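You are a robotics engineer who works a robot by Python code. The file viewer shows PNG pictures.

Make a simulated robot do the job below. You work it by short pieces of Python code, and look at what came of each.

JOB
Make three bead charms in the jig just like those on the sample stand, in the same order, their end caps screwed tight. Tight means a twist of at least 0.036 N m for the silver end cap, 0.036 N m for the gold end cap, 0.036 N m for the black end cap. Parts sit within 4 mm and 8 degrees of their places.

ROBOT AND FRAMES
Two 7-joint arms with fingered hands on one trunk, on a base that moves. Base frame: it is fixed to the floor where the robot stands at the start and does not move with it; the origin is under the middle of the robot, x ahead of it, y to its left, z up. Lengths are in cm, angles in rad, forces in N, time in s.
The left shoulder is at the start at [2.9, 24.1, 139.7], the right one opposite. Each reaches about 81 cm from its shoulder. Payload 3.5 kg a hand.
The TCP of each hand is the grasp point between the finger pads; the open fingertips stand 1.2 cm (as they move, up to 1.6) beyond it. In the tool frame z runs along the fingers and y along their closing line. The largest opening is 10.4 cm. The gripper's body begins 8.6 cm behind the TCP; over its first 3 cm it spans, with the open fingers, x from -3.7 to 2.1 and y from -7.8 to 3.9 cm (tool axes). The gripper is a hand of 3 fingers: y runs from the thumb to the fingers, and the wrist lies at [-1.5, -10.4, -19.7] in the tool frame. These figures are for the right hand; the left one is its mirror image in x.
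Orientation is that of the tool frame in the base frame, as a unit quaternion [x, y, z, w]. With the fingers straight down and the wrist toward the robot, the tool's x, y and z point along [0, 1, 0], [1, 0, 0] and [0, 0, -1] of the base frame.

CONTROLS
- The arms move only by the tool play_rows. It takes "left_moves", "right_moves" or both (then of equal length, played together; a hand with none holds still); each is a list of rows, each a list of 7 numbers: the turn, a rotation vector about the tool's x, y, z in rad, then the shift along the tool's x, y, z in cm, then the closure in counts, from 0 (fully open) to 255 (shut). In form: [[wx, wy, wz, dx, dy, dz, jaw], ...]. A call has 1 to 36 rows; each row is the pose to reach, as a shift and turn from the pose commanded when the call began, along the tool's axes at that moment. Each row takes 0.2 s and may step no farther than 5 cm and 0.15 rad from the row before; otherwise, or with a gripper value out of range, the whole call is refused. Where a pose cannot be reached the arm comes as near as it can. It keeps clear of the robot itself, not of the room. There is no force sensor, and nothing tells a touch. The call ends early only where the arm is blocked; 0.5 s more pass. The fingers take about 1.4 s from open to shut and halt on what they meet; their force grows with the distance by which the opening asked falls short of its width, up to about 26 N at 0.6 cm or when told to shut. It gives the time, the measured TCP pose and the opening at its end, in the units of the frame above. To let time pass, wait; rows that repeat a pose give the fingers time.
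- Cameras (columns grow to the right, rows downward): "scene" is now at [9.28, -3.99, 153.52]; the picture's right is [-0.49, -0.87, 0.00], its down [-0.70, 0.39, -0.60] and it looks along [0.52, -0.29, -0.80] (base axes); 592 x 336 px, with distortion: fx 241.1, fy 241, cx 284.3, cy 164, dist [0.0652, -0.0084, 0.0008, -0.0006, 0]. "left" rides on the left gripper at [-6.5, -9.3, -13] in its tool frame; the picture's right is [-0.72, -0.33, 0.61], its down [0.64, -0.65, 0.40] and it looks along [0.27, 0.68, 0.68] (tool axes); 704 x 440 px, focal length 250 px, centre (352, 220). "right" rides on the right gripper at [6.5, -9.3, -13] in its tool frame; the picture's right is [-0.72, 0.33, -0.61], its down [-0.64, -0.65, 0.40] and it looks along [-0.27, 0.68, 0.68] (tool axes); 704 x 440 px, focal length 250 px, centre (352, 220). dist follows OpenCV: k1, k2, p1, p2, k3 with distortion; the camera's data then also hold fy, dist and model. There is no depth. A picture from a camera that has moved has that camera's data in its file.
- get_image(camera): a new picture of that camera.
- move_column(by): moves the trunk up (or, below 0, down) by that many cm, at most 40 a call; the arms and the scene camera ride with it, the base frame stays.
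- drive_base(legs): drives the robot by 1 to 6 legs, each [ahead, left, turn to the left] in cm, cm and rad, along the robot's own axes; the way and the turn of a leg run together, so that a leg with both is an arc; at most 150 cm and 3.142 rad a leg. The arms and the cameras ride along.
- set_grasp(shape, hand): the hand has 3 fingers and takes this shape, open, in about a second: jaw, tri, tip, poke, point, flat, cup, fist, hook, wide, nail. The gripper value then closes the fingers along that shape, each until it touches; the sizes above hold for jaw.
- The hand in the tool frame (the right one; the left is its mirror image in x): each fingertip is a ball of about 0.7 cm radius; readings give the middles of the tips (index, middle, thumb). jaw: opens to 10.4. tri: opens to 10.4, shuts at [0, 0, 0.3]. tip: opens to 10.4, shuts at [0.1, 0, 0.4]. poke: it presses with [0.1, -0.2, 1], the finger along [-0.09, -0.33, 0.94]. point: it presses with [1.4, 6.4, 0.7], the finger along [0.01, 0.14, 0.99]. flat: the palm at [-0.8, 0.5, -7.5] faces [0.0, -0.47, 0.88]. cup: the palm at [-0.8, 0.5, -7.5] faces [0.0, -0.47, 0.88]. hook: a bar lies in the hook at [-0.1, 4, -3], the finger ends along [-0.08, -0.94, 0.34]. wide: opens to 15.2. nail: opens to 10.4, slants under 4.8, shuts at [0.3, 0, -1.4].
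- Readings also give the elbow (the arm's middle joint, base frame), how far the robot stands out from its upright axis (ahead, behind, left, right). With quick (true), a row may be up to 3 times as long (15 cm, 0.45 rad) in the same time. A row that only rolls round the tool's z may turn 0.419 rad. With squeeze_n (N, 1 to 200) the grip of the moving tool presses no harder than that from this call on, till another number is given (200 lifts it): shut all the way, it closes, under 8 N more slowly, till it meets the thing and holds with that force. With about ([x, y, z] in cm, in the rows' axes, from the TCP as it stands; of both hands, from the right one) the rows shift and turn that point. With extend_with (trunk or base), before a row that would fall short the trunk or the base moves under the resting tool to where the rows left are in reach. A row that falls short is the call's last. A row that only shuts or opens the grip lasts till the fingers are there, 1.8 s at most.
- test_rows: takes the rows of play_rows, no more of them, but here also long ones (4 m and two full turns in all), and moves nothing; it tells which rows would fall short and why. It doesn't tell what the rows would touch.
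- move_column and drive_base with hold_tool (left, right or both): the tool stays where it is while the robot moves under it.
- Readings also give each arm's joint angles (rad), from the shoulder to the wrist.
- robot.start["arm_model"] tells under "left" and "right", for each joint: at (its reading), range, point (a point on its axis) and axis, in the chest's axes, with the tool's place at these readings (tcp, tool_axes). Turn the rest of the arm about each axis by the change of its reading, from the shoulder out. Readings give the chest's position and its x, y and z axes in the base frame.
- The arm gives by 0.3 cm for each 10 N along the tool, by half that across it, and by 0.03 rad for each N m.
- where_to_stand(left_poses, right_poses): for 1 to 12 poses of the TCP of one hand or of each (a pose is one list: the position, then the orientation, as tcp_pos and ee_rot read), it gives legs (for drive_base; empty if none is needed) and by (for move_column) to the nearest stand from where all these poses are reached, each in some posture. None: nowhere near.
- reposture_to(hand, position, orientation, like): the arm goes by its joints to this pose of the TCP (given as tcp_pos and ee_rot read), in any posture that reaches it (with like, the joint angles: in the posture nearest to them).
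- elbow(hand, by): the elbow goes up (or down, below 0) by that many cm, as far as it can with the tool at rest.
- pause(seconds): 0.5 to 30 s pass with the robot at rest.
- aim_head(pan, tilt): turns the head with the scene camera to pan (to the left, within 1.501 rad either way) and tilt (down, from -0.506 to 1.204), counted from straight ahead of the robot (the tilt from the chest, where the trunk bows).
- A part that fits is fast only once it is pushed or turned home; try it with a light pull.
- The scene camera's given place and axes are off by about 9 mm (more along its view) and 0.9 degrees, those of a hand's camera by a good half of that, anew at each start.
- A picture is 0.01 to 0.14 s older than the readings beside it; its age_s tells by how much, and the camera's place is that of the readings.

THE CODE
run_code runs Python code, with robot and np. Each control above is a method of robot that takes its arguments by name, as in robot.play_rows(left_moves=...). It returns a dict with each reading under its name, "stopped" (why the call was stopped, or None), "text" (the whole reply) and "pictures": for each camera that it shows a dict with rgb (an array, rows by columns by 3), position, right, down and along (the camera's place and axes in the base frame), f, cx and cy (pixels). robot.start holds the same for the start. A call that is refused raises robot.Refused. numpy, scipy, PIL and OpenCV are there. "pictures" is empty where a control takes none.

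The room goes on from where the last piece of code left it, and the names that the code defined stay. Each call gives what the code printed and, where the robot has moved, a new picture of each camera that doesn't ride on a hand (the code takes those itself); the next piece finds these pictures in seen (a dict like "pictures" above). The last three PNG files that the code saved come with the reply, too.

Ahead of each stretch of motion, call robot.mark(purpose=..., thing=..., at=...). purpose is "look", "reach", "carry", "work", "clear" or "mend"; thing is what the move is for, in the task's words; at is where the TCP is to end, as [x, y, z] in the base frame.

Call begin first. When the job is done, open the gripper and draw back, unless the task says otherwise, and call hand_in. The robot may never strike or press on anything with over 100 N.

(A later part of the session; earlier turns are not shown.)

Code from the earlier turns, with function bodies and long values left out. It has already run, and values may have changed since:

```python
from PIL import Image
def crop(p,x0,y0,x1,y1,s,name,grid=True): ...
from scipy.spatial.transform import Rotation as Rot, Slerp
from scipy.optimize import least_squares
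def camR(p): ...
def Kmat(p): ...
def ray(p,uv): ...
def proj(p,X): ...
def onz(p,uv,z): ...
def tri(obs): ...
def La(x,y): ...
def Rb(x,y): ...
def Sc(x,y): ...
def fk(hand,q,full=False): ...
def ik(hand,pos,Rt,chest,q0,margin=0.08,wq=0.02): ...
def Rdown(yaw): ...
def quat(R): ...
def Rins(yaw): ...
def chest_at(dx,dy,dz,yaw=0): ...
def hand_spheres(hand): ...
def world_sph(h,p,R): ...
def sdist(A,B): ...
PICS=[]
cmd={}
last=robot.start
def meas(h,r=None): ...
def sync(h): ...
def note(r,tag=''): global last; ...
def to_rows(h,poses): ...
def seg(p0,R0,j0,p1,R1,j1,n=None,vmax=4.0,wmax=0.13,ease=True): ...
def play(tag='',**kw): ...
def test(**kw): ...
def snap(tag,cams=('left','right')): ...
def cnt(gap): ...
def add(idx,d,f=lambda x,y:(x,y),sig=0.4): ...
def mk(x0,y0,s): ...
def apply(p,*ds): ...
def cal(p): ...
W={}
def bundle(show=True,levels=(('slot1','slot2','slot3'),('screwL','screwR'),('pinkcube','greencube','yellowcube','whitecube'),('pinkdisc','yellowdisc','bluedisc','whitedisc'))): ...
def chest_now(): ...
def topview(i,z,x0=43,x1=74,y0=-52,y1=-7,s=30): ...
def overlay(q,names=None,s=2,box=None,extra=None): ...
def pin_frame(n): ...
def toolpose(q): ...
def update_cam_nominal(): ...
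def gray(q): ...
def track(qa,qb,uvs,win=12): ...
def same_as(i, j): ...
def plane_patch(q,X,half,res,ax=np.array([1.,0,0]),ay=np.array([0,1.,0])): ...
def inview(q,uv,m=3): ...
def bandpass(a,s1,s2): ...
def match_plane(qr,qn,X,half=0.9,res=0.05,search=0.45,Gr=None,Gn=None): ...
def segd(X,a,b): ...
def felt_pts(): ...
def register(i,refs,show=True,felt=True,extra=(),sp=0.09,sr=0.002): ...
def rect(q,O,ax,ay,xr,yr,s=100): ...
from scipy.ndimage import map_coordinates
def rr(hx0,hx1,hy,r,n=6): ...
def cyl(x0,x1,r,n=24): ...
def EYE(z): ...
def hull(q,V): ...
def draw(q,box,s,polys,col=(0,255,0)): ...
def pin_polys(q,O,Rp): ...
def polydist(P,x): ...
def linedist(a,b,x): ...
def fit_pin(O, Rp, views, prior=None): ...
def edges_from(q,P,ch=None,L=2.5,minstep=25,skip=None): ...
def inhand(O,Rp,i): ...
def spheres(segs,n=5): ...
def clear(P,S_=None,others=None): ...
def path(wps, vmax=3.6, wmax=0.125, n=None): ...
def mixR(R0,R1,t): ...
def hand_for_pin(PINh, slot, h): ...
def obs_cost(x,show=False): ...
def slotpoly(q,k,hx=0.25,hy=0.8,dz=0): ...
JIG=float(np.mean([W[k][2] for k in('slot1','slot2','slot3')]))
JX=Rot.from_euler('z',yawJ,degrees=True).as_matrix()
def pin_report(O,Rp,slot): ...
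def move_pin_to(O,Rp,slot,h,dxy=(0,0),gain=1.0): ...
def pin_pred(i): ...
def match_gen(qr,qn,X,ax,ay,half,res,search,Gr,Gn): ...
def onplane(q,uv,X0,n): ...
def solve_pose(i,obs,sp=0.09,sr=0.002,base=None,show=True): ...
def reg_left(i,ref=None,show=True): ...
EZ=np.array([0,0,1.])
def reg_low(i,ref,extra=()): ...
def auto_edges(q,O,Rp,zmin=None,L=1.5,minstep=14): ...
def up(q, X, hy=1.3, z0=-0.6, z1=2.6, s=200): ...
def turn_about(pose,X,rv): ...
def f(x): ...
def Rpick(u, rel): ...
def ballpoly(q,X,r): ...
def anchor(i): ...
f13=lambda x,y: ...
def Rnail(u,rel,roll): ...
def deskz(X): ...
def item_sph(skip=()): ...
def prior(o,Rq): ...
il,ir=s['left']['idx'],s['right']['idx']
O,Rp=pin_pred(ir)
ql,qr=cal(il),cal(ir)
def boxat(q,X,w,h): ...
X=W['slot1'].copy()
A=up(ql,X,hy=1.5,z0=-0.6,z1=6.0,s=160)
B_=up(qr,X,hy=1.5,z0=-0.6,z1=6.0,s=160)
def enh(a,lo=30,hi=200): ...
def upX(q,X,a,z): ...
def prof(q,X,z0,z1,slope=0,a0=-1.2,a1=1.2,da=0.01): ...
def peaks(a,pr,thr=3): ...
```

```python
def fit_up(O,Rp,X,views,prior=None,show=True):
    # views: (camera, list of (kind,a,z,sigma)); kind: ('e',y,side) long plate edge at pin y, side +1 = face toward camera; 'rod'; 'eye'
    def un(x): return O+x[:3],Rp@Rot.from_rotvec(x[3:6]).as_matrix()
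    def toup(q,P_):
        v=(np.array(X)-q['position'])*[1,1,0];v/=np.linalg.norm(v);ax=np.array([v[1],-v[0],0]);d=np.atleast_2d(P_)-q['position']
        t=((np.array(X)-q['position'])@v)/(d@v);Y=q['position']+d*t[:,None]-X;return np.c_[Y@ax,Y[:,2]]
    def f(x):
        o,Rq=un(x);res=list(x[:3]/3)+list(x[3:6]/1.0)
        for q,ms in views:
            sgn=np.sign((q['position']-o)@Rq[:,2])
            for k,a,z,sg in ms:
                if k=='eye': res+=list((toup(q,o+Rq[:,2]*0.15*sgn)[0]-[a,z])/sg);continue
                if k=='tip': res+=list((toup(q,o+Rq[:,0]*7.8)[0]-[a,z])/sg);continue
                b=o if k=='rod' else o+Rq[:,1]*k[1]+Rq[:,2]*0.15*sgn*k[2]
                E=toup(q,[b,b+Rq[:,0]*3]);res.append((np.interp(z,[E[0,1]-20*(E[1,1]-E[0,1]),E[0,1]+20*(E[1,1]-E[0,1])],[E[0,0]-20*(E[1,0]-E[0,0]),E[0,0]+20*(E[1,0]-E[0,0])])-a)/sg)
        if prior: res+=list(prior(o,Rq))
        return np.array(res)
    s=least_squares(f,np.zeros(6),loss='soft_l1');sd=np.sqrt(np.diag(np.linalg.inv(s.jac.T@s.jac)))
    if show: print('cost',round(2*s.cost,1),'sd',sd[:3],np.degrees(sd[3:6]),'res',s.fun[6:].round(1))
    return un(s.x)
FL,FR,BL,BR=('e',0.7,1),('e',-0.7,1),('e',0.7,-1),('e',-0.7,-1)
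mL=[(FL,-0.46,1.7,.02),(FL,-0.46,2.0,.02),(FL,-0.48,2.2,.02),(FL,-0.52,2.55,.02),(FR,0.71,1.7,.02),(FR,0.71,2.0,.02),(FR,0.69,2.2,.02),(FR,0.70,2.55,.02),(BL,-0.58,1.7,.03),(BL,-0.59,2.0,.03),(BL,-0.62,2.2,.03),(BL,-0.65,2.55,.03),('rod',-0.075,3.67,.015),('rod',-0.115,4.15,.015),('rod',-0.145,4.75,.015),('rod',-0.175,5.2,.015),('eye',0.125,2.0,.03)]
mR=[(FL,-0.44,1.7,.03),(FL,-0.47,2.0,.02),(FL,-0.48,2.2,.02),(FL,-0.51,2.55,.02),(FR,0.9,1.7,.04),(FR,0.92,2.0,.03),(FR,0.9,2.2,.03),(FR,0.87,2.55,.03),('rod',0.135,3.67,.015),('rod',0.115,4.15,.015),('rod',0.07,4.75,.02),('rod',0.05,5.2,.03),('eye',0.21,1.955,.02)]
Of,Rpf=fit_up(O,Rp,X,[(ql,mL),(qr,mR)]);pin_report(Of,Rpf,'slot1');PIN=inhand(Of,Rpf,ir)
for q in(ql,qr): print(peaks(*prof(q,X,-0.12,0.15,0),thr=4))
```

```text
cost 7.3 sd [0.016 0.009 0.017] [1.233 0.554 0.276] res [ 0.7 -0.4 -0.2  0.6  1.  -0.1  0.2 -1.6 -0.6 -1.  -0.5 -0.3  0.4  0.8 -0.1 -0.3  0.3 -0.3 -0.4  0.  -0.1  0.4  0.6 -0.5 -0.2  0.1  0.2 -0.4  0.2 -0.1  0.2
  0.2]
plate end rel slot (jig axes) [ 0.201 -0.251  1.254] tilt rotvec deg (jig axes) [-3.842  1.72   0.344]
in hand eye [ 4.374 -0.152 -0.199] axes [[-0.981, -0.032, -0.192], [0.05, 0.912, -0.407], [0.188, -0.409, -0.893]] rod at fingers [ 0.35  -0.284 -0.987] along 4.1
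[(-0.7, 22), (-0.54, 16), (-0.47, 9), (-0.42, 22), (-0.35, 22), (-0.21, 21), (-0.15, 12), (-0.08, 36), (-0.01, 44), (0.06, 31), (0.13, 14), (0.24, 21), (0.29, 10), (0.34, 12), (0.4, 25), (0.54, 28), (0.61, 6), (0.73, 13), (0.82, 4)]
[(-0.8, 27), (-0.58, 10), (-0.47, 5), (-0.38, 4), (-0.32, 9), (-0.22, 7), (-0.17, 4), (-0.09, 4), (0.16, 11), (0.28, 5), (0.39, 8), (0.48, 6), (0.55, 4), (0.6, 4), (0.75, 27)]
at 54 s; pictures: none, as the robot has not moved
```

```python
p1,R1=move_pin_to(Of,Rpf,'slot1',0.35,dxy=(-0.02,0.0))
P=seg(*cmd['right'],255,p1,R1,255,n=3)
robot.mark(purpose='carry',thing='silver pin',at=[float(v) for v in p1])
play('near',right=P)
def look_pin(slot,tag,z1=5.0):
    global ql,qr,il,ir,O,Rp,X
    pc=cmd['right'][0].copy()
    s=snap(tag);il,ir=s['left']['idx'],s['right']['idx'];print(il,ir)
    reg_left(il);_=reg_low(ir,21);anchor(ir);print('cam-based err',cmd['right'][0]-pc)
    O,Rp=pin_pred(ir);pin_report(O,Rp,slot);ql,qr=cal(il),cal(ir);X=W[slot].copy()
    A=up(ql,X,hy=1.5,z0=-0.6,z1=z1,s=200);B_=up(qr,X,hy=1.5,z0=-0.6,z1=z1,s=200)
    Image.fromarray(np.hstack([enh(A,20,240),enh(B_,30,200)])).save('up.png')
look_pin('slot1','near')
zb=O[2]-0.7-JIG
for nm,q in(('L',ql),('R',qr)):
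    for z0,z1 in((.3,.6),(.65,.85),(.8,1.1),(1.1,1.5),(2.2,2.65),(2.65,3.15),(3.25,3.75),(3.75,4.15)):
        print(nm,round((z0+z1)/2+zb,2),peaks(*prof(q,X,z0+zb,z1+zb,0,-1,1),thr=6))
```

```text
near right t 55.4 pos [ 50.26 -21.87  82.6 ] err [ 0.04  -0.102 -0.049] roterr [ 0.007 -0.004  0.001] gap 0.02 q [0.757, 0.621, -1.576, 2.206, -0.843, -1.452, 0.066]
52 53
reg 52 left 24 med 0.08 max 0.46 [ 0.006 -0.03   0.046] [-1.627 -1.118 -0.967]
reg 53 right 8 med 0.17 max 0.26 [ 0.018  0.045 -0.01 ] [-0.62   0.423 -0.734]
cam-based err [ 0.104 -0.043 -0.024]
plate end rel slot (jig axes) [0.103 0.002 0.325] tilt rotvec deg (jig axes) [ 0.399 -0.167  0.007]
L 0.77 [(-0.96, 6), (-0.86, 19), (-0.68, 42), (-0.61, 15), (-0.53, 49), (-0.19, 16), (0.03, 49), (0.18, 43), (0.28, 38), (0.54, 9), (0.63, 94)]
L 1.07 [(-0.7, 34), (-0.29, 6), (-0.19, 19), (-0.12, 6), (0.12, 30), (0.31, 35), (0.64, 38), (0.8, 13), (0.87, 15)]
L 1.27 [(-0.7, 53), (-0.61, 8), (-0.52, 6), (-0.13, 12), (0.03, 10), (0.11, 17), (0.28, 23), (0.68, 21)]
L 1.62 [(-0.76, 64), (-0.67, 21), (-0.52, 11), (-0.05, 6), (0.62, 24)]
L 2.75 [(-0.96, 18), (-0.86, 22), (-0.8, 8), (-0.73, 8), (-0.64, 18), (-0.48, 13), (-0.31, 19), (-0.16, 48), (-0.07, 18), (0.1, 9), (0.19, 27), (0.36, 6), (0.44, 13), (0.58, 6), (0.65, 12), (0.72, 18), (0.81, 12), (0.88, 9)]
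L 3.22 [(-0.15, 59), (-0.07, 18), (0.19, 8), (0.29, 6)]
L 3.82 [(-0.15, 47), (-0.06, 17), (0.04, 6), (0.17, 16)]
L 4.27 [(-0.84, 15), (-0.6, 6), (-0.53, 9), (-0.37, 11), (-0.21, 9), (-0.12, 13), (-0.04, 8), (0.09, 16), (0.25, 12), (0.45, 7), (0.61, 11), (0.76, 7), (0.87, 14)]
R 0.77 [(-0.89, 21), (-0.66, 15), (-0.23, 51), (-0.11, 37), (0.19, 8), (0.66, 14), (0.75, 12)]
R 1.07 [(-0.68, 16), (-0.3, 26), (-0.18, 19), (-0.1, 17), (0.05, 8), (0.27, 22), (0.68, 31), (0.77, 12)]
R 1.27 [(-0.69, 23), (-0.26, 14), (0.25, 6), (0.69, 32)]
R 1.62 [(-0.69, 35), (0.69, 45)]
R 2.75 [(-0.13, 17), (0.19, 17)]
R 3.22 [(-0.11, 7), (0.18, 9)]
R 3.82 [(-0.14, 8), (-0.06, 7), (0.04, 6), (0.2, 12)]
R 4.27 [(-0.08, 20), (0.03, 7), (0.15, 11)]
at 55 s; pictures: scene, up.png
```

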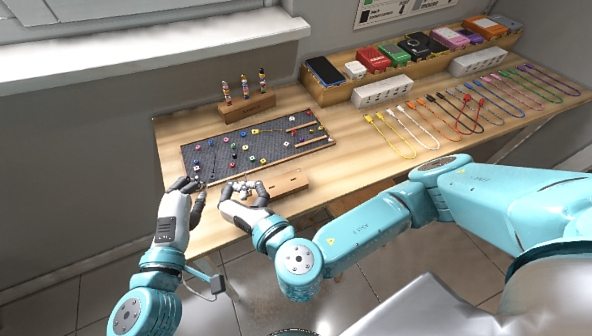

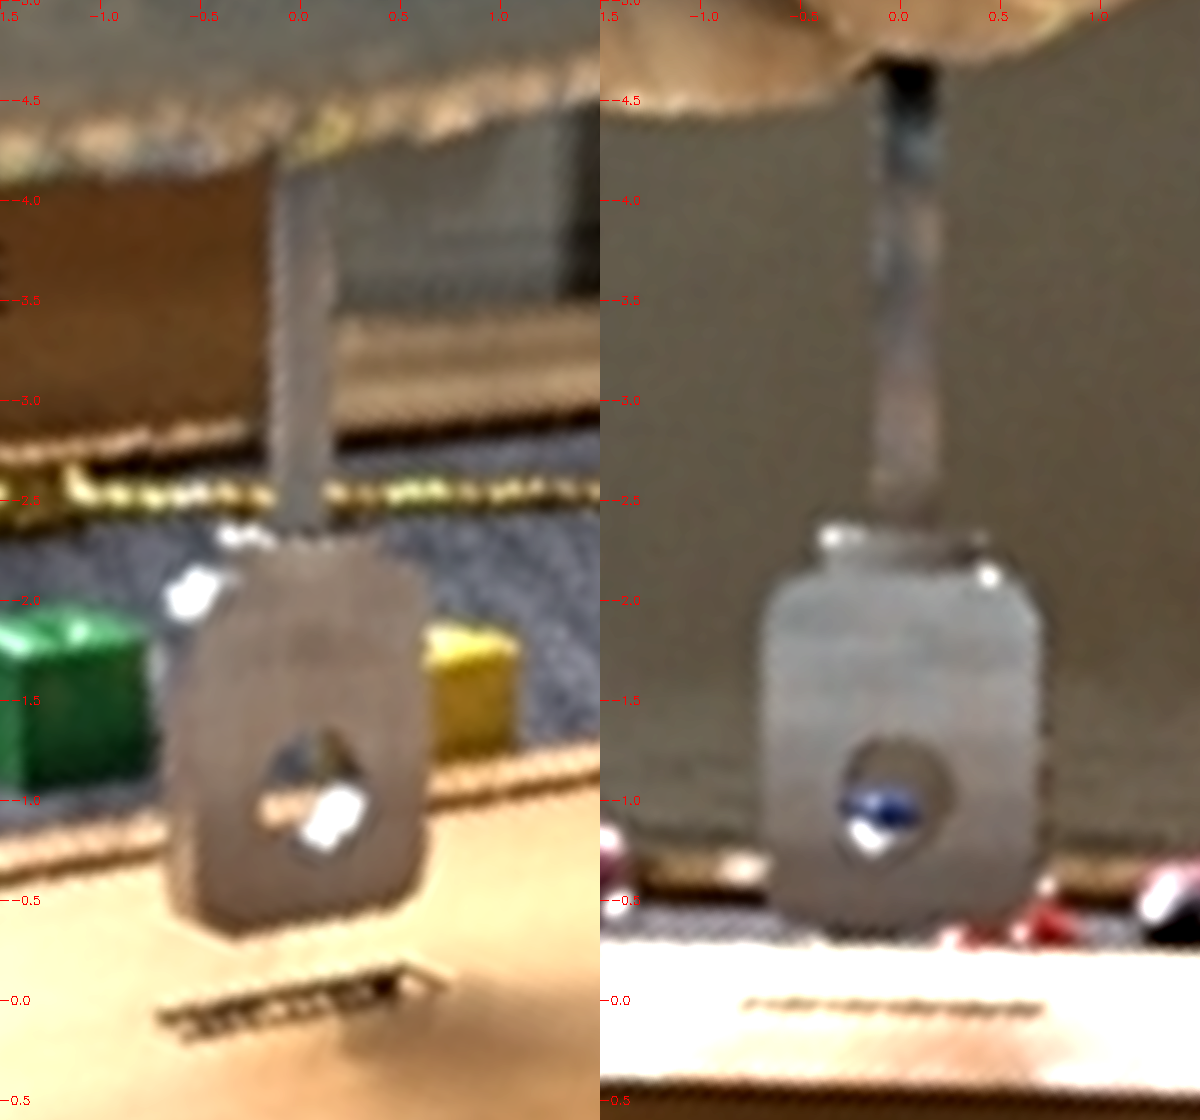

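```python
p0,R0=cmd['right'];p1=p0+JX@np.array([-0.09,0.0,-0.24])
robot.mark(purpose='carry',thing='silver pin',at=[float(v) for v in p1])
play('near2',right=[(p1,R0,255)])
look_pin('slot1','near2')
def pin_profiles():
    zb=O[2]-0.7-JIG
    for nm,q in(('L',ql),('R',qr)):
        for z0,z1 in((.3,.6),(.65,.85),(.8,1.1),(1.1,1.5),(2.2,2.65),(2.65,3.15),(3.25,3.75)):
            print(nm,round((z0+z1)/2+zb,2),peaks(*prof(q,X,z0+zb,z1+zb,0,-1,1),thr=6))
pin_profiles()
Image.fromarray(np.hstack([up(ql,X,hy=1.1,z0=-0.5,z1=1.3,s=320),up(qr,X,hy=1.1,z0=-0.5,z1=1.3,s=320)])).save('z.png')
```

```text
near2 right t 56.1 pos [ 50.03 -21.86  82.37] err [-0.205 -0.058 -0.015] roterr [-0.001  0.003  0.001] gap 0.02 q [0.754, 0.623, -1.578, 2.203, -0.848, -1.449, 0.07]
54 55
reg 54 left 24 med 0.09 max 0.6 [ 0.009 -0.03   0.032] [-1.765 -1.108 -0.733]
reg 55 right 8 med 0.1 max 0.16 [-0.082  0.12  -0.034] [-2.034 -0.025 -0.699]
cam-based err [-0.026 -0.068  0.079]
plate end rel slot (jig axes) [-0.013 -0.082  0.165] tilt rotvec deg (jig axes) [ 0.257 -0.089  0.081]
L 0.61 [(-0.96, 12), (-0.72, 7), (-0.59, 39), (-0.51, 11), (-0.43, 50), (-0.08, 40), (0.03, 11), (0.14, 41), (0.27, 40), (0.37, 47), (0.63, 10), (0.73, 115), (0.82, 10)]
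L 0.91 [(-0.82, 6), (-0.75, 11), (-0.58, 18), (-0.51, 7), (-0.44, 16), (-0.18, 14), (-0.09, 68), (0.0, 22), (0.06, 9), (0.19, 29), (0.28, 46), (0.74, 75), (0.81, 15), (0.89, 17)]
L 1.11 [(-0.76, 22), (-0.69, 9), (-0.6, 31), (-0.43, 9), (-0.19, 8), (-0.06, 29), (0.11, 6), (0.26, 42), (0.37, 17), (0.51, 7), (0.75, 38), (0.82, 14), (0.9, 9)]
L 1.46 [(-0.76, 54), (-0.61, 6), (-0.44, 19), (0.76, 29)]
L 2.59 [(-0.87, 19), (-0.81, 10), (-0.75, 20), (-0.65, 17), (-0.58, 9), (-0.51, 16), (-0.44, 17), (-0.32, 17), (-0.2, 15), (-0.08, 46), (0.02, 14), (0.3, 28), (0.41, 13), (0.49, 14), (0.56, 15), (0.66, 12), (0.72, 15), (0.78, 16), (0.84, 23), (0.91, 16)]
L 3.06 [(-0.9, 6), (-0.26, 8), (-0.16, 7), (-0.07, 45), (0.02, 12), (0.16, 8), (0.26, 13)]
L 3.66 [(-0.06, 33), (0.03, 16)]
R 0.61 [(-0.9, 12), (-0.82, 18), (-0.69, 34), (-0.2, 15), (-0.1, 19), (0.06, 6), (0.8, 42), (0.93, 32)]
R 0.91 [(-0.62, 9), (-0.25, 15), (-0.18, 26), (-0.1, 27), (0.04, 15), (0.13, 17), (0.33, 19), (0.75, 25), (0.83, 11)]
R 1.11 [(-0.63, 15), (-0.21, 8), (0.23, 6), (0.75, 34), (0.83, 10)]
R 1.46 [(-0.63, 29), (0.76, 43)]
R 2.59 [(-0.08, 15), (0.25, 16)]
R 3.06 [(-0.06, 6), (0.24, 6)]
R 3.66 [(-0.1, 6), (-0.02, 8), (0.09, 6), (0.25, 10)]
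at 56 s; pictures: scene, up.png, z.png
```

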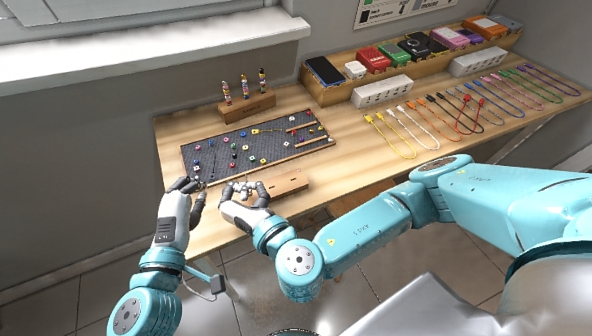

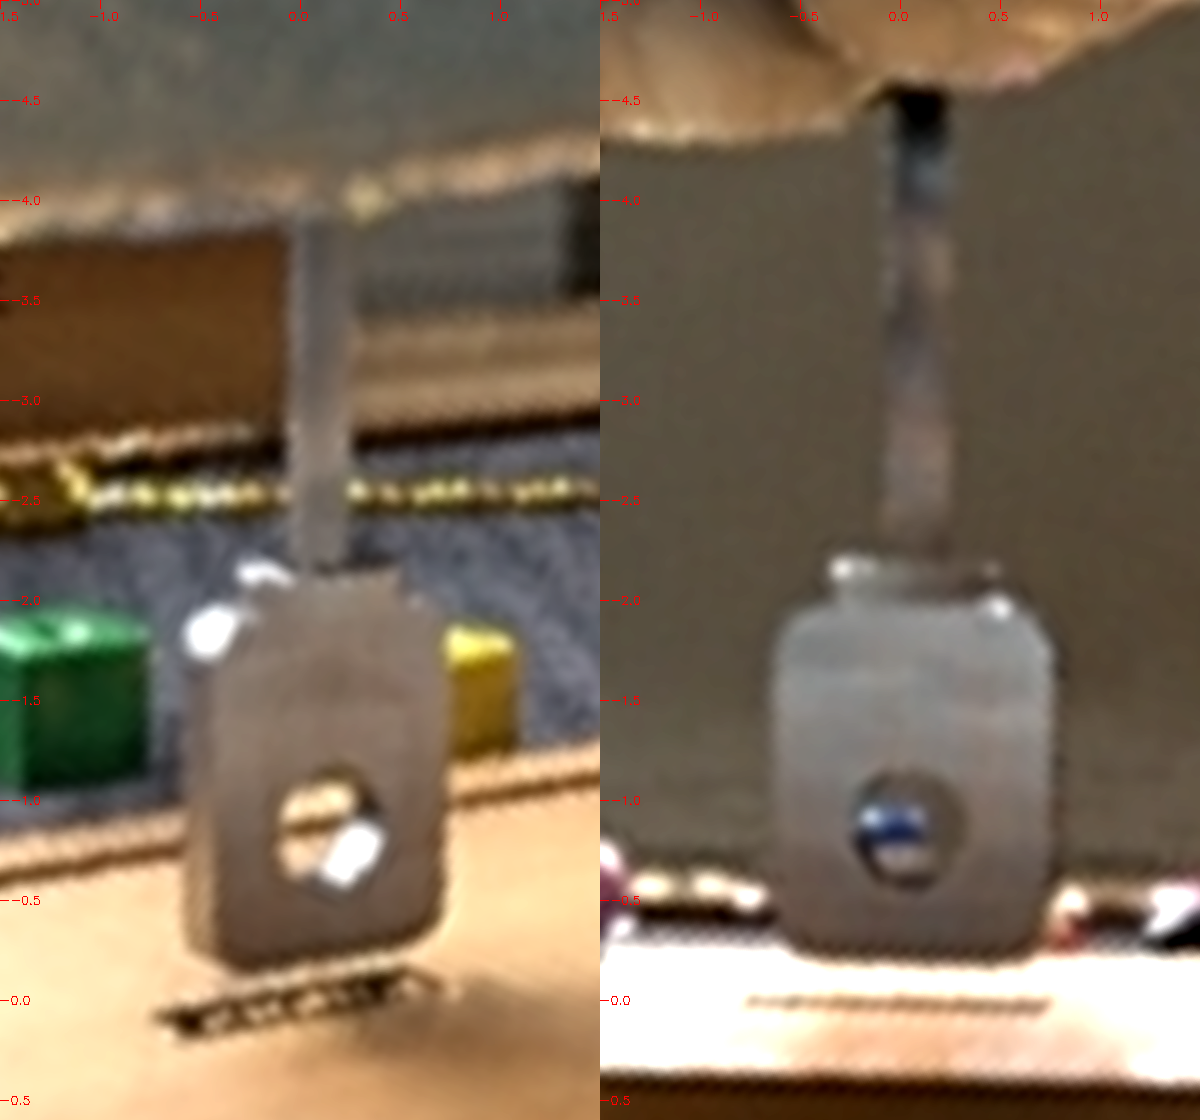

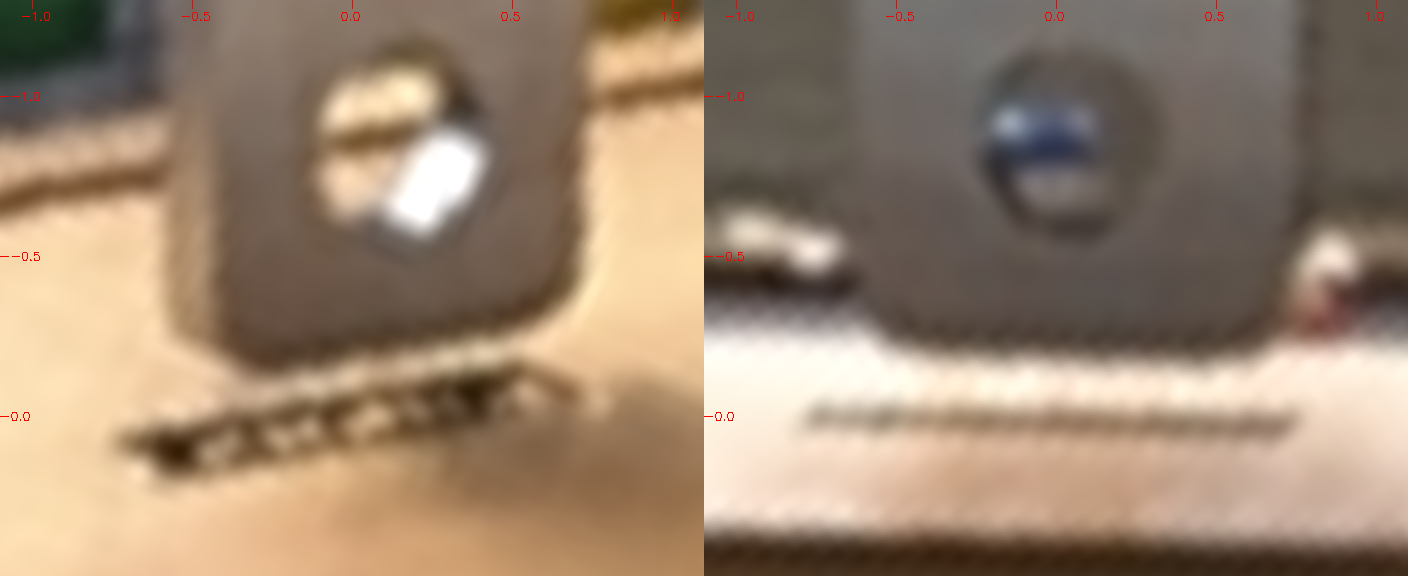

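```python
p0,R0=cmd['right'];p1=p0+JX@np.array([0.0,0.075,-0.08]);p2=p0+JX@np.array([0.0,0.08,-0.3])
robot.mark(purpose='carry',thing='silver pin',at=[float(v) for v in p2])
play('enter',right=[(p1,R0,255),(p2,R0,255)])
look_pin('slot1','enter');pin_profiles()
Image.fromarray(np.hstack([up(ql,X,hy=1.1,z0=-0.5,z1=1.3,s=320),up(qr,X,hy=1.1,z0=-0.5,z1=1.3,s=320)])).save('z.png')
```

```text
enter right t 56.9 pos [ 50.07 -21.8   82.06] err [-0.147 -0.01  -0.104] roterr [0.001 0.001 0.   ] gap 0.02 q [0.75, 0.618, -1.578, 2.194, -0.852, -1.445, 0.075]
56 57
reg 56 left 24 med 0.09 max 2.73 [ 0.007 -0.034  0.033] [-1.848 -1.121 -0.744]
reg 57 right 8 med 0.19 max 0.34 [-0.023 -0.065 -0.042] [-0.259 -0.886  0.294]
cam-based err [-0.036  0.016  0.07 ]
plate end rel slot (jig axes) [-0.053  0.016 -0.064] tilt rotvec deg (jig axes) [ 0.33  -0.071  0.186]
L 0.38 [(-0.81, 6), (-0.71, 73), (-0.63, 8), (-0.55, 53), (-0.2, 55), (0.02, 43), (0.14, 26), (0.25, 63), (0.51, 13), (0.61, 129), (0.7, 10)]
L 0.68 [(-0.93, 13), (-0.84, 19), (-0.7, 37), (-0.63, 17), (-0.55, 42), (-0.2, 85), (0.07, 18), (0.15, 103), (0.33, 7), (0.53, 13), (0.62, 119), (0.71, 10)]
L 0.88 [(-0.88, 6), (-0.81, 14), (-0.68, 18), (-0.55, 16), (-0.17, 22), (0.06, 15), (0.15, 45), (0.24, 10), (0.53, 9), (0.62, 82), (0.77, 6), (0.88, 11)]
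L 1.23 [(-0.72, 50), (-0.56, 8), (-0.31, 6), (0.62, 25), (0.74, 21), (0.93, 9)]
L 2.36 [(-0.95, 13), (-0.89, 12), (-0.81, 20), (-0.72, 14), (-0.64, 16), (-0.57, 15), (-0.51, 11), (-0.45, 6), (-0.33, 25), (-0.17, 22), (-0.09, 13), (0.2, 17), (0.27, 14), (0.33, 16), (0.42, 25), (0.5, 22), (0.56, 12), (0.62, 7), (0.66, 7), (0.72, 16), (0.79, 8), (0.85, 10), (0.95, 10)]
L 2.83 [(-0.92, 7), (-0.85, 13), (-0.28, 9), (-0.17, 56), (-0.09, 18), (0.18, 10), (0.3, 6), (0.64, 7), (0.71, 6), (0.78, 7), (0.84, 8)]
L 3.43 [(-0.32, 7), (-0.25, 6), (-0.17, 29), (-0.09, 9), (0.05, 11), (0.14, 21), (0.28, 8), (0.43, 11), (0.51, 10)]
R 0.38 [(-0.88, 27), (-0.73, 39), (-0.31, 11), (-0.14, 6), (0.07, 62), (0.17, 58), (0.56, 6), (0.65, 40), (0.74, 19), (0.9, 6)]
R 0.68 [(-0.32, 18), (-0.2, 46), (-0.1, 44), (-0.03, 17), (0.1, 20), (0.23, 16), (0.64, 17), (0.72, 14)]
R 0.88 [(-0.73, 11), (-0.3, 10), (-0.19, 32), (-0.11, 16), (0.06, 18), (0.21, 11), (0.64, 13)]
R 1.23 [(-0.74, 20), (0.65, 34), (0.74, 7)]
R 2.36 [(-0.18, 16), (0.14, 15)]
R 2.83 [(-0.15, 10), (0.15, 11)]
R 3.43 [(-0.18, 6), (0.16, 9)]
at 57 s; pictures: scene, up.png, z.png
```

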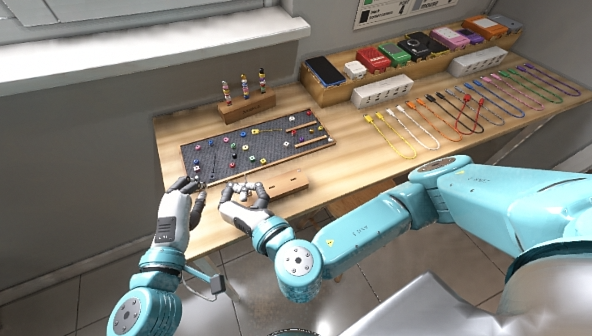

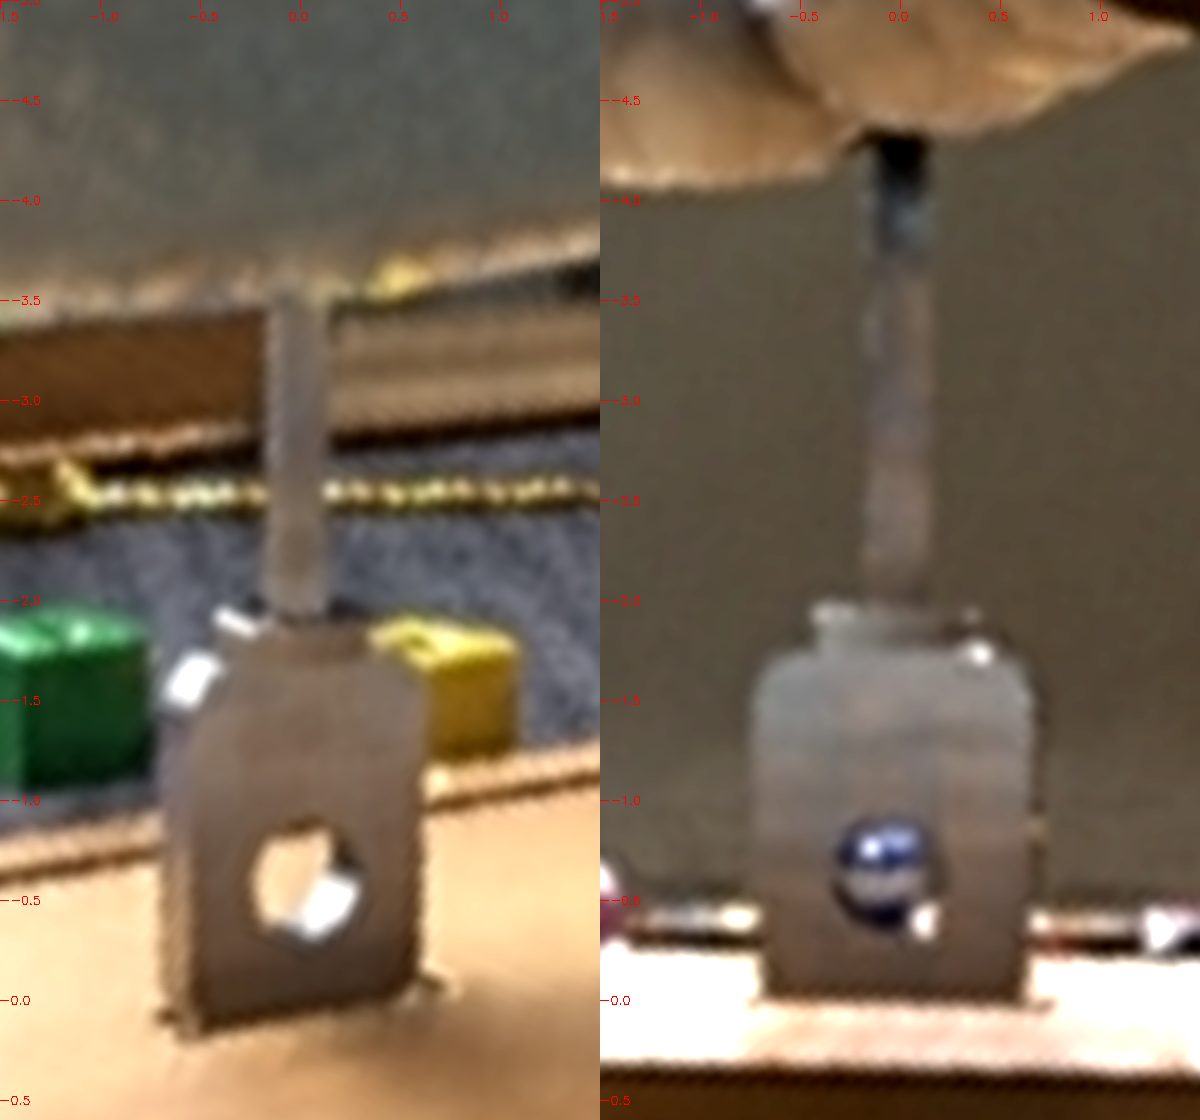

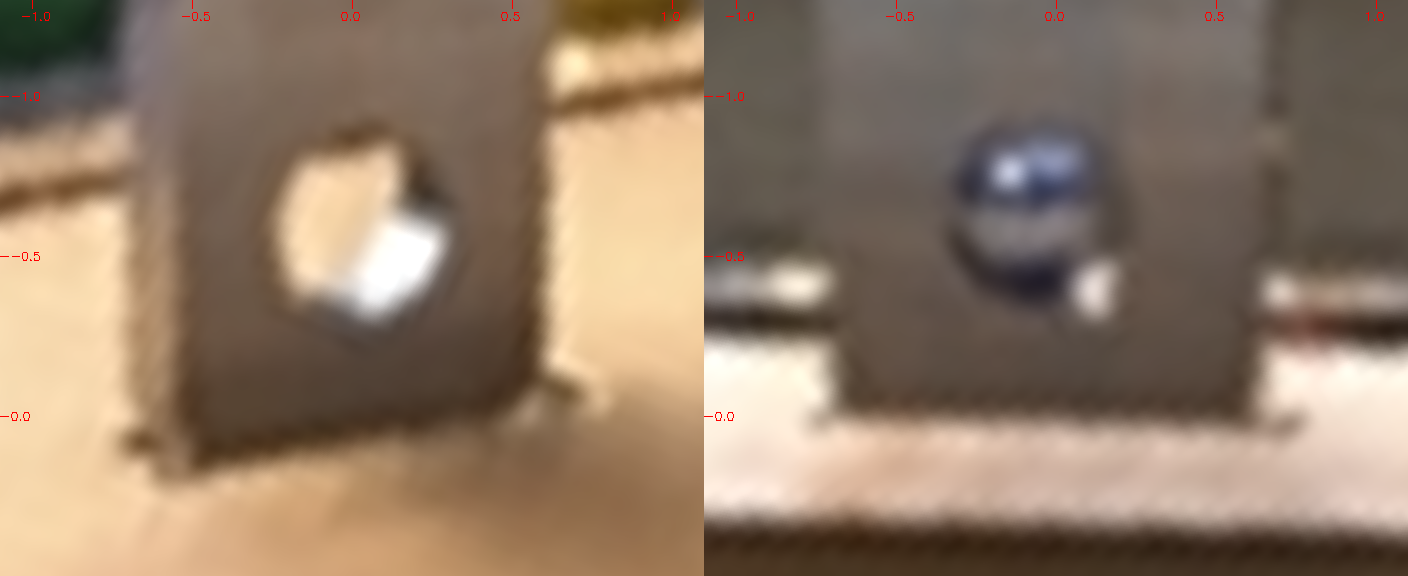

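```python
for i in (53,55,57):
    q=PICS[i]['read'];print(i,fk('right',np.array(q['right_joint angles']))[0],q['right_fingertips'],q['chest position'])
qa=cal(55);Oa,Ra=pin_pred(55)
pts=[proj(qa,Oa+Ra@np.array(v)) for v in([1.1,0.5,0],[1.1,-0.5,0],[1.3,0,0],[2.5,0,0])]
print(track(PICS[53],PICS[55],pts,6));print(track(PICS[55],PICS[57],pts,6))
a=[np.array(Image.fromarray(PICS[i]['rgb'][205:265,270:345]).resize((600,480),Image.BICUBIC)) for i in(53,55,57)]
Image.fromarray(np.hstack([enh(v,30,200) for v in a])).save('r.png')
```

```text
53 [ 43.921 -11.882 -22.115] [[0.44, 0.41, -1.43], [-0.82, -0.26, -5.72], [0.22, -0.83, -1.49]] [11.56, -10.06, 112.84]
55 [ 43.894 -11.93  -22.282] [[0.44, 0.41, -1.43], [-0.82, -0.26, -5.72], [0.22, -0.83, -1.49]] [11.56, -10.06, 112.84]
57 [ 43.936 -11.775 -22.512] [[0.44, 0.41, -1.43], [-0.82, -0.26, -5.72], [0.22, -0.83, -1.49]] [11.56, -10.06, 112.84]
[[-0.012 -0.035  0.999]
 [ 0.029 -0.093  0.998]
 [ 0.085 -0.066  0.997]
 [ 0.094  0.262  0.96 ]]
[[-0.083  0.187  0.979]
 [ 0.2    0.073  0.993]
 [-0.221  0.336  0.986]
 [-0.004 -0.307  0.72 ]]
at 57 s; pictures: r.png
```

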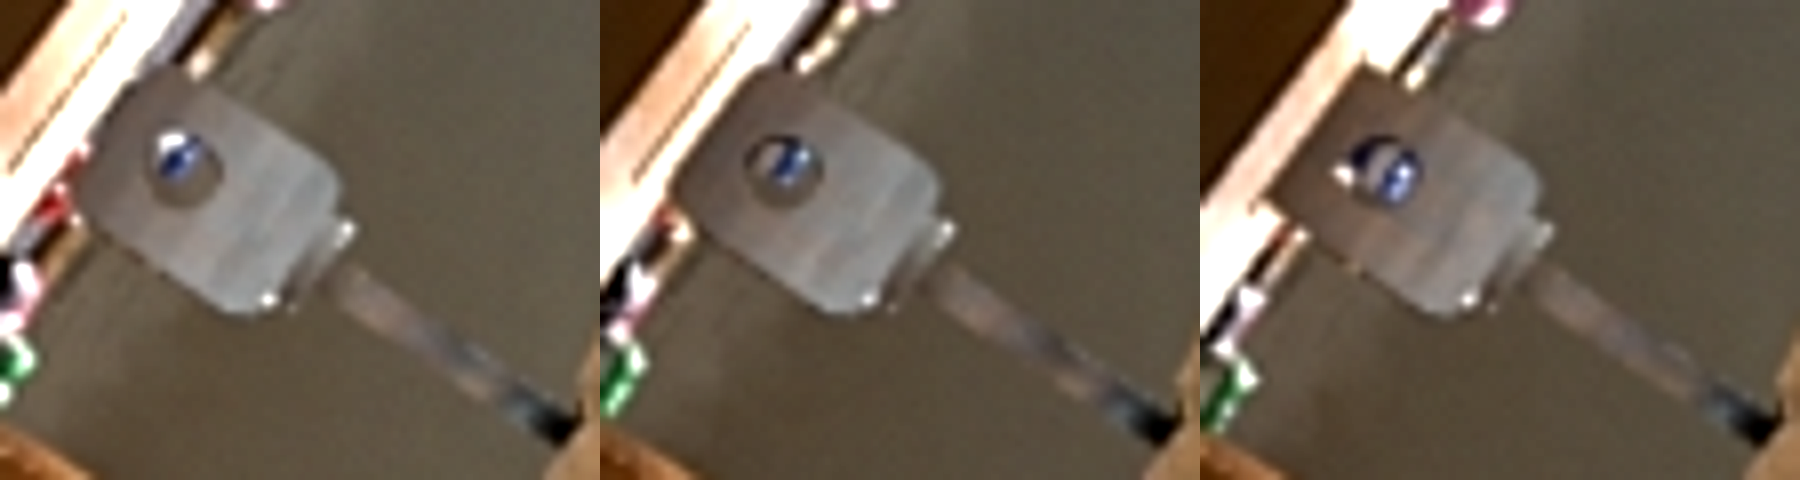

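```python
p0,R0=cmd['right'];p2=p0+JX@np.array([0.0,-0.01,-0.22])
robot.mark(purpose='carry',thing='silver pin',at=[float(v) for v in p2])
play('enter2',right=[(p2,R0,255)])
look_pin('slot1','enter2');pin_profiles()
a=[np.array(Image.fromarray(PICS[i]['rgb'][205:265,270:345]).resize((600,480),Image.BICUBIC)) for i in(55,57,ir)]
Image.fromarray(np.hstack([enh(v,30,200) for v in a])).save('r.png');print(track(PICS[57],PICS[ir],pts,6))
q=last;print(fk('right',np.array(q['right_joint angles']))[0],q['right_fingertips'])
```

```text
enter2 right t 57.4 pos [ 50.15 -21.77  81.9 ] err [-0.03   0.014 -0.114] roterr [ 0.004 -0.    -0.001] gap 0.02 q [0.747, 0.616, -1.58, 2.185, -0.857, -1.442, 0.08]
58 59
reg 58 left 24 med 0.1 max 3.39 [ 0.    -0.028  0.028] [-1.15  -1.21  -1.073]
reg 59 right 7 med 0.11 max 0.17 [ 0.008 -0.057 -0.123] [-1.244 -0.904 -0.279]
cam-based err [0.04  0.051 0.029]
plate end rel slot (jig axes) [-0.008  0.069 -0.258] tilt rotvec deg (jig axes) [ 0.417 -0.186  0.137]
L 0.19 [(-0.71, 69), (-0.56, 62), (0.01, 20), (0.17, 31), (0.51, 8), (0.61, 91), (0.74, 14), (0.81, 7)]
L 0.49 [(-0.95, 6), (-0.8, 7), (-0.71, 83), (-0.63, 14), (-0.56, 46), (-0.22, 108), (-0.11, 10), (0.01, 18), (0.09, 18), (0.27, 111), (0.52, 13), (0.61, 130), (0.7, 13)]
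L 0.69 [(-0.92, 7), (-0.8, 12), (-0.7, 50), (-0.63, 10), (-0.56, 28), (-0.2, 64), (0.15, 77), (0.25, 8), (0.52, 12), (0.61, 111), (0.7, 8)]
L 1.04 [(-0.74, 22), (0.62, 45), (0.86, 10)]
L 2.17 [(-0.8, 7), (-0.56, 9), (-0.46, 10), (-0.34, 9), (-0.19, 20), (-0.11, 10), (0.14, 20), (0.4, 10)]
L 2.64 [(-0.92, 25), (-0.84, 22), (-0.77, 20), (-0.71, 13), (-0.65, 14), (-0.59, 23), (-0.52, 16), (-0.45, 19), (-0.37, 15), (-0.29, 25), (-0.2, 51), (-0.11, 25), (0.04, 8), (0.12, 28), (0.24, 15), (0.32, 15), (0.38, 6), (0.43, 10), (0.49, 7), (0.6, 16), (0.67, 12), (0.75, 15), (0.83, 18), (0.9, 9), (0.95, 9)]
L 3.24 [(-0.89, 8), (-0.71, 8), (-0.16, 11), (0.11, 7), (0.36, 8)]
R 0.19 [(-0.94, 26), (-0.85, 22), (-0.71, 88), (0.08, 6), (0.54, 6), (0.66, 85), (0.77, 12), (0.94, 13)]
R 0.49 [(-0.75, 8), (-0.33, 30), (-0.23, 25), (0.05, 7), (0.63, 16), (0.71, 16)]
R 0.69 [(-0.74, 7), (-0.35, 12), (-0.2, 32), (-0.1, 29), (0.0, 12), (0.63, 17), (0.71, 13)]
R 1.04 [(-0.74, 16), (0.64, 28), (0.72, 9)]
R 2.17 [(-0.18, 15), (0.13, 19)]
R 2.64 [(-0.18, 24), (0.13, 36)]
R 3.24 [(-0.2, 20), (-0.11, 11), (0.13, 13)]
[[ 1.742  1.678  0.977]
 [ 1.855  2.725  0.942]
 [ 1.639  2.275  0.903]
 [-0.953 -0.247  0.855]]
[ 43.984 -11.753 -22.768] [[0.37, 0.35, -1.31], [-0.82, -0.26, -5.72], [0.13, -0.93, -1.47]]
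at 57 s; pictures: scene, up.png, r.png
```

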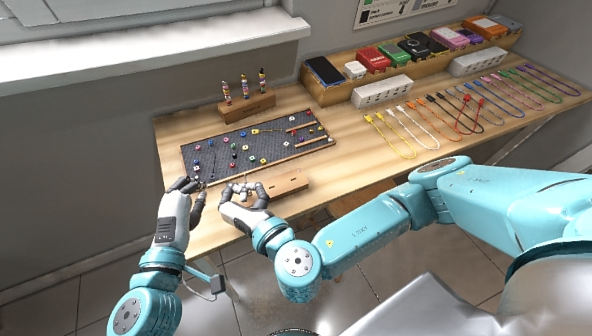

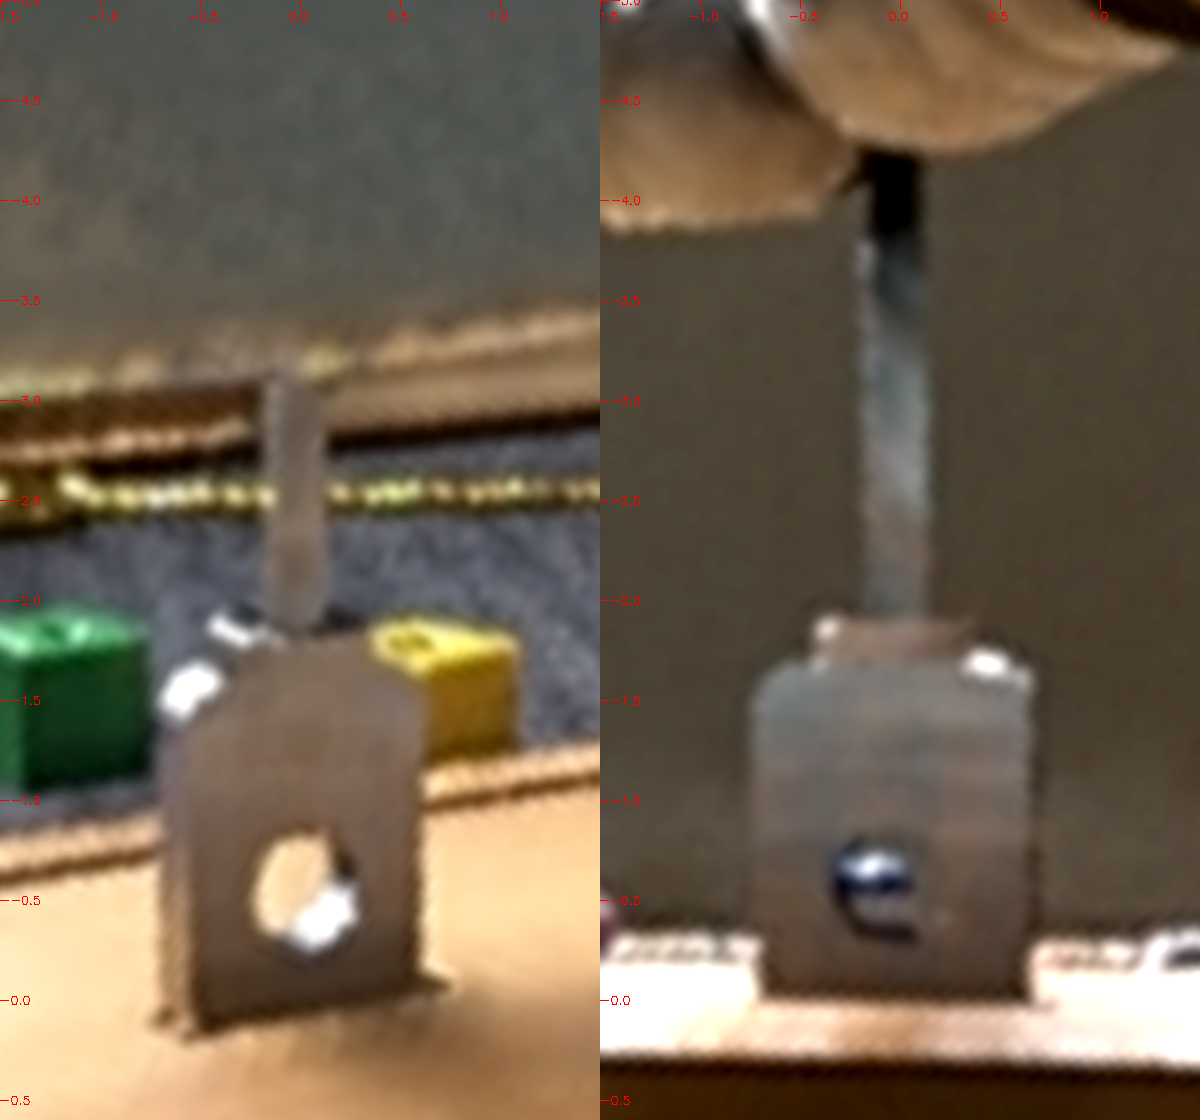

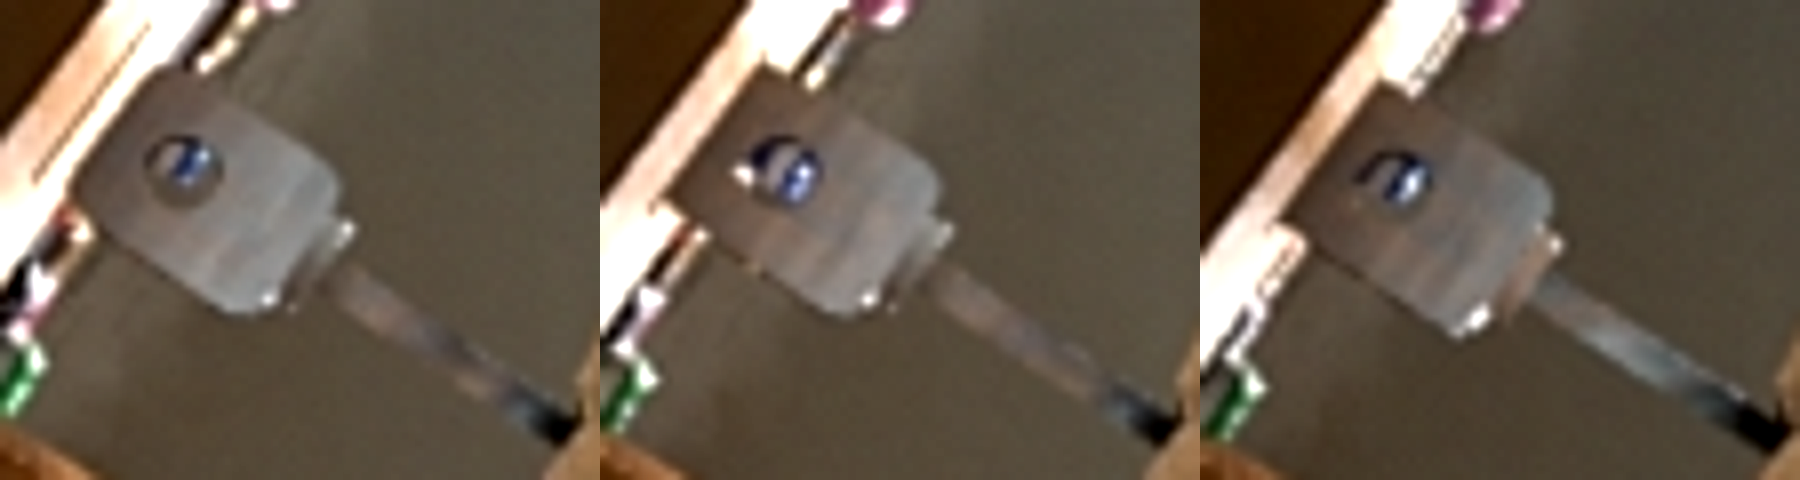

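```python
out=[]
for i in range(len(PICS)):
    q=PICS[i]
    if q['cam']!='right': continue
    q=cal(i)
    for k in('slot1','slot2','slot3'):
        d=W[k]-q['position'];z=d@q['along']
        if z<2: continue
        u,v=proj(q,W[k])
        if 20<u<684 and 20<v<420:
            dj=JX.T@d;sx=np.linalg.norm(proj(q,W[k]+JX[:,0]*0.1)-[u,v])*10;sy=np.linalg.norm(proj(q,W[k]+JX[:,1]*0.1)-[u,v])*10
            if sx>11: out.append((i,k,round(sx,1),round(sy,1),(dj[:2]/-dj[2]).round(2)))
for o in out: print(o)
```

```text
(6, 'slot1', np.float64(11.8), np.float64(11.7), array([0.48, 0.39]))
(6, 'slot2', np.float64(11.5), np.float64(11.8), array([0.48, 0.12]))
(6, 'slot3', np.float64(11.6), np.float64(11.9), array([ 0.48, -0.15]))
(9, 'slot1', np.float64(11.8), np.float64(11.7), array([0.48, 0.39]))
(9, 'slot2', np.float64(11.5), np.float64(11.8), array([0.48, 0.12]))
(9, 'slot3', np.float64(11.6), np.float64(11.9), array([ 0.48, -0.15]))
(11, 'slot3', np.float64(43.1), np.float64(26.4), array([-0.1 , -0.04]))
(29, 'slot1', np.float64(12.2), np.float64(12.2), array([-0.4 ,  0.48]))
(29, 'slot2', np.float64(14.9), np.float64(18.5), array([-0.4 ,  0.17]))
(31, 'slot1', np.float64(13.7), np.float64(13.0), array([-0.53,  0.63]))
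(31, 'slot2', np.float64(17.2), np.float64(21.0), array([-0.53,  0.24]))
(33, 'slot1', np.float64(12.5), np.float64(12.3), array([-0.45,  0.53]))
(33, 'slot2', np.float64(15.3), np.float64(18.9), array([-0.45,  0.2 ]))
(35, 'slot1', np.float64(13.8), np.float64(12.8), array([-0.44,  0.63]))
(35, 'slot2', np.float64(17.4), np.float64(20.8), array([-0.44,  0.24]))
(37, 'slot1', np.float64(13.8), np.float64(12.8), array([-0.44,  0.63]))
(37, 'slot2', np.float64(17.4), np.float64(20.8), array([-0.44,  0.24]))
(39, 'slot1', np.float64(11.9), np.float64(12.3), array([-0.6 ,  0.57]))
(39, 'slot2', np.float64(14.2), np.float64(18.5), array([-0.6 ,  0.19]))
(41, 'slot1', np.float64(11.5), np.float64(11.9), array([-0.55,  0.53]))
(41, 'slot2', np.float64(13.6), np.float64(17.4), array([-0.55,  0.18]))
(43, 'slot1', np.float64(14.1), np.float64(14.1), array([-0.35,  0.35]))
(43, 'slot2', np.float64(16.7), np.float64(19.9), array([-0.35,  0.01]))
(43, 'slot3', np.float64(20.5), np.float64(30.2), array([-0.35, -0.34]))
(45, 'slot1', np.float64(15.3), np.float64(14.9), array([-0.37,  0.39]))
(45, 'slot2', np.float64(18.3), np.float64(21.7), array([-0.37,  0.01]))
(45, 'slot3', np.float64(22.9), np.float64(34.2), array([-0.37, -0.36]))
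(47, 'slot1', np.float64(15.2), np.float64(14.9), array([-0.37,  0.39]))
(47, 'slot2', np.float64(18.2), np.float64(21.6), array([-0.37,  0.01]))
(47, 'slot3', np.float64(22.8), np.float64(34.1), array([-0.37, -0.36]))
(49, 'slot1', np.float64(12.6), np.float64(12.7), array([-0.29,  0.3 ]))
(49, 'slot2', np.float64(14.6), np.float64(17.2), array([-0.29,  0.01]))
(49, 'slot3', np.float64(17.4), np.float64(24.5), array([-0.29, -0.29]))
(51, 'slot3', np.float64(16.1), np.float64(28.5), array([ 4.3 , -2.19]))
(53, 'slot3', np.float64(15.0), np.float64(27.7), array([ 8.12, -4.19]))
(55, 'slot3', np.float64(14.4), np.float64(27.3), array([ 8.77, -4.44]))
(57, 'slot3', np.float64(14.4), np.float64(27.4), array([10.08, -5.14]))
(59, 'slot3', np.float64(14.5), np.float64(27.4), array([11.78, -6.07]))
at 57 s; pictures: none, as the robot has not moved
```

```python
ims=[]
for i,k in((11,'slot3'),(45,'slot3'),(47,'slot3'),(43,'slot3'),(47,'slot2'),(9,'slot3')):
    ims.append(rect(cal(i),W[k],-JX[:,1],-JX[:,0],(-1.1,1.1),(-0.55,0.55),300)[:330,:660])
Image.fromarray(np.vstack([np.hstack(ims[0:2]),np.hstack(ims[2:4]),np.hstack(ims[4:6])])).save('s.png')
q=cal(11);b=boxat(q,W['slot3'],70,70);x0,y0,x1,y1=b
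Image.fromarray(q['rgb'][y0:y1,x0:x1]).resize((1050,1050),Image.NEAREST).save('n.png');print(b)
```

```text
(47, 370, 117, 440)
at 57 s; pictures: s.png, n.png
```

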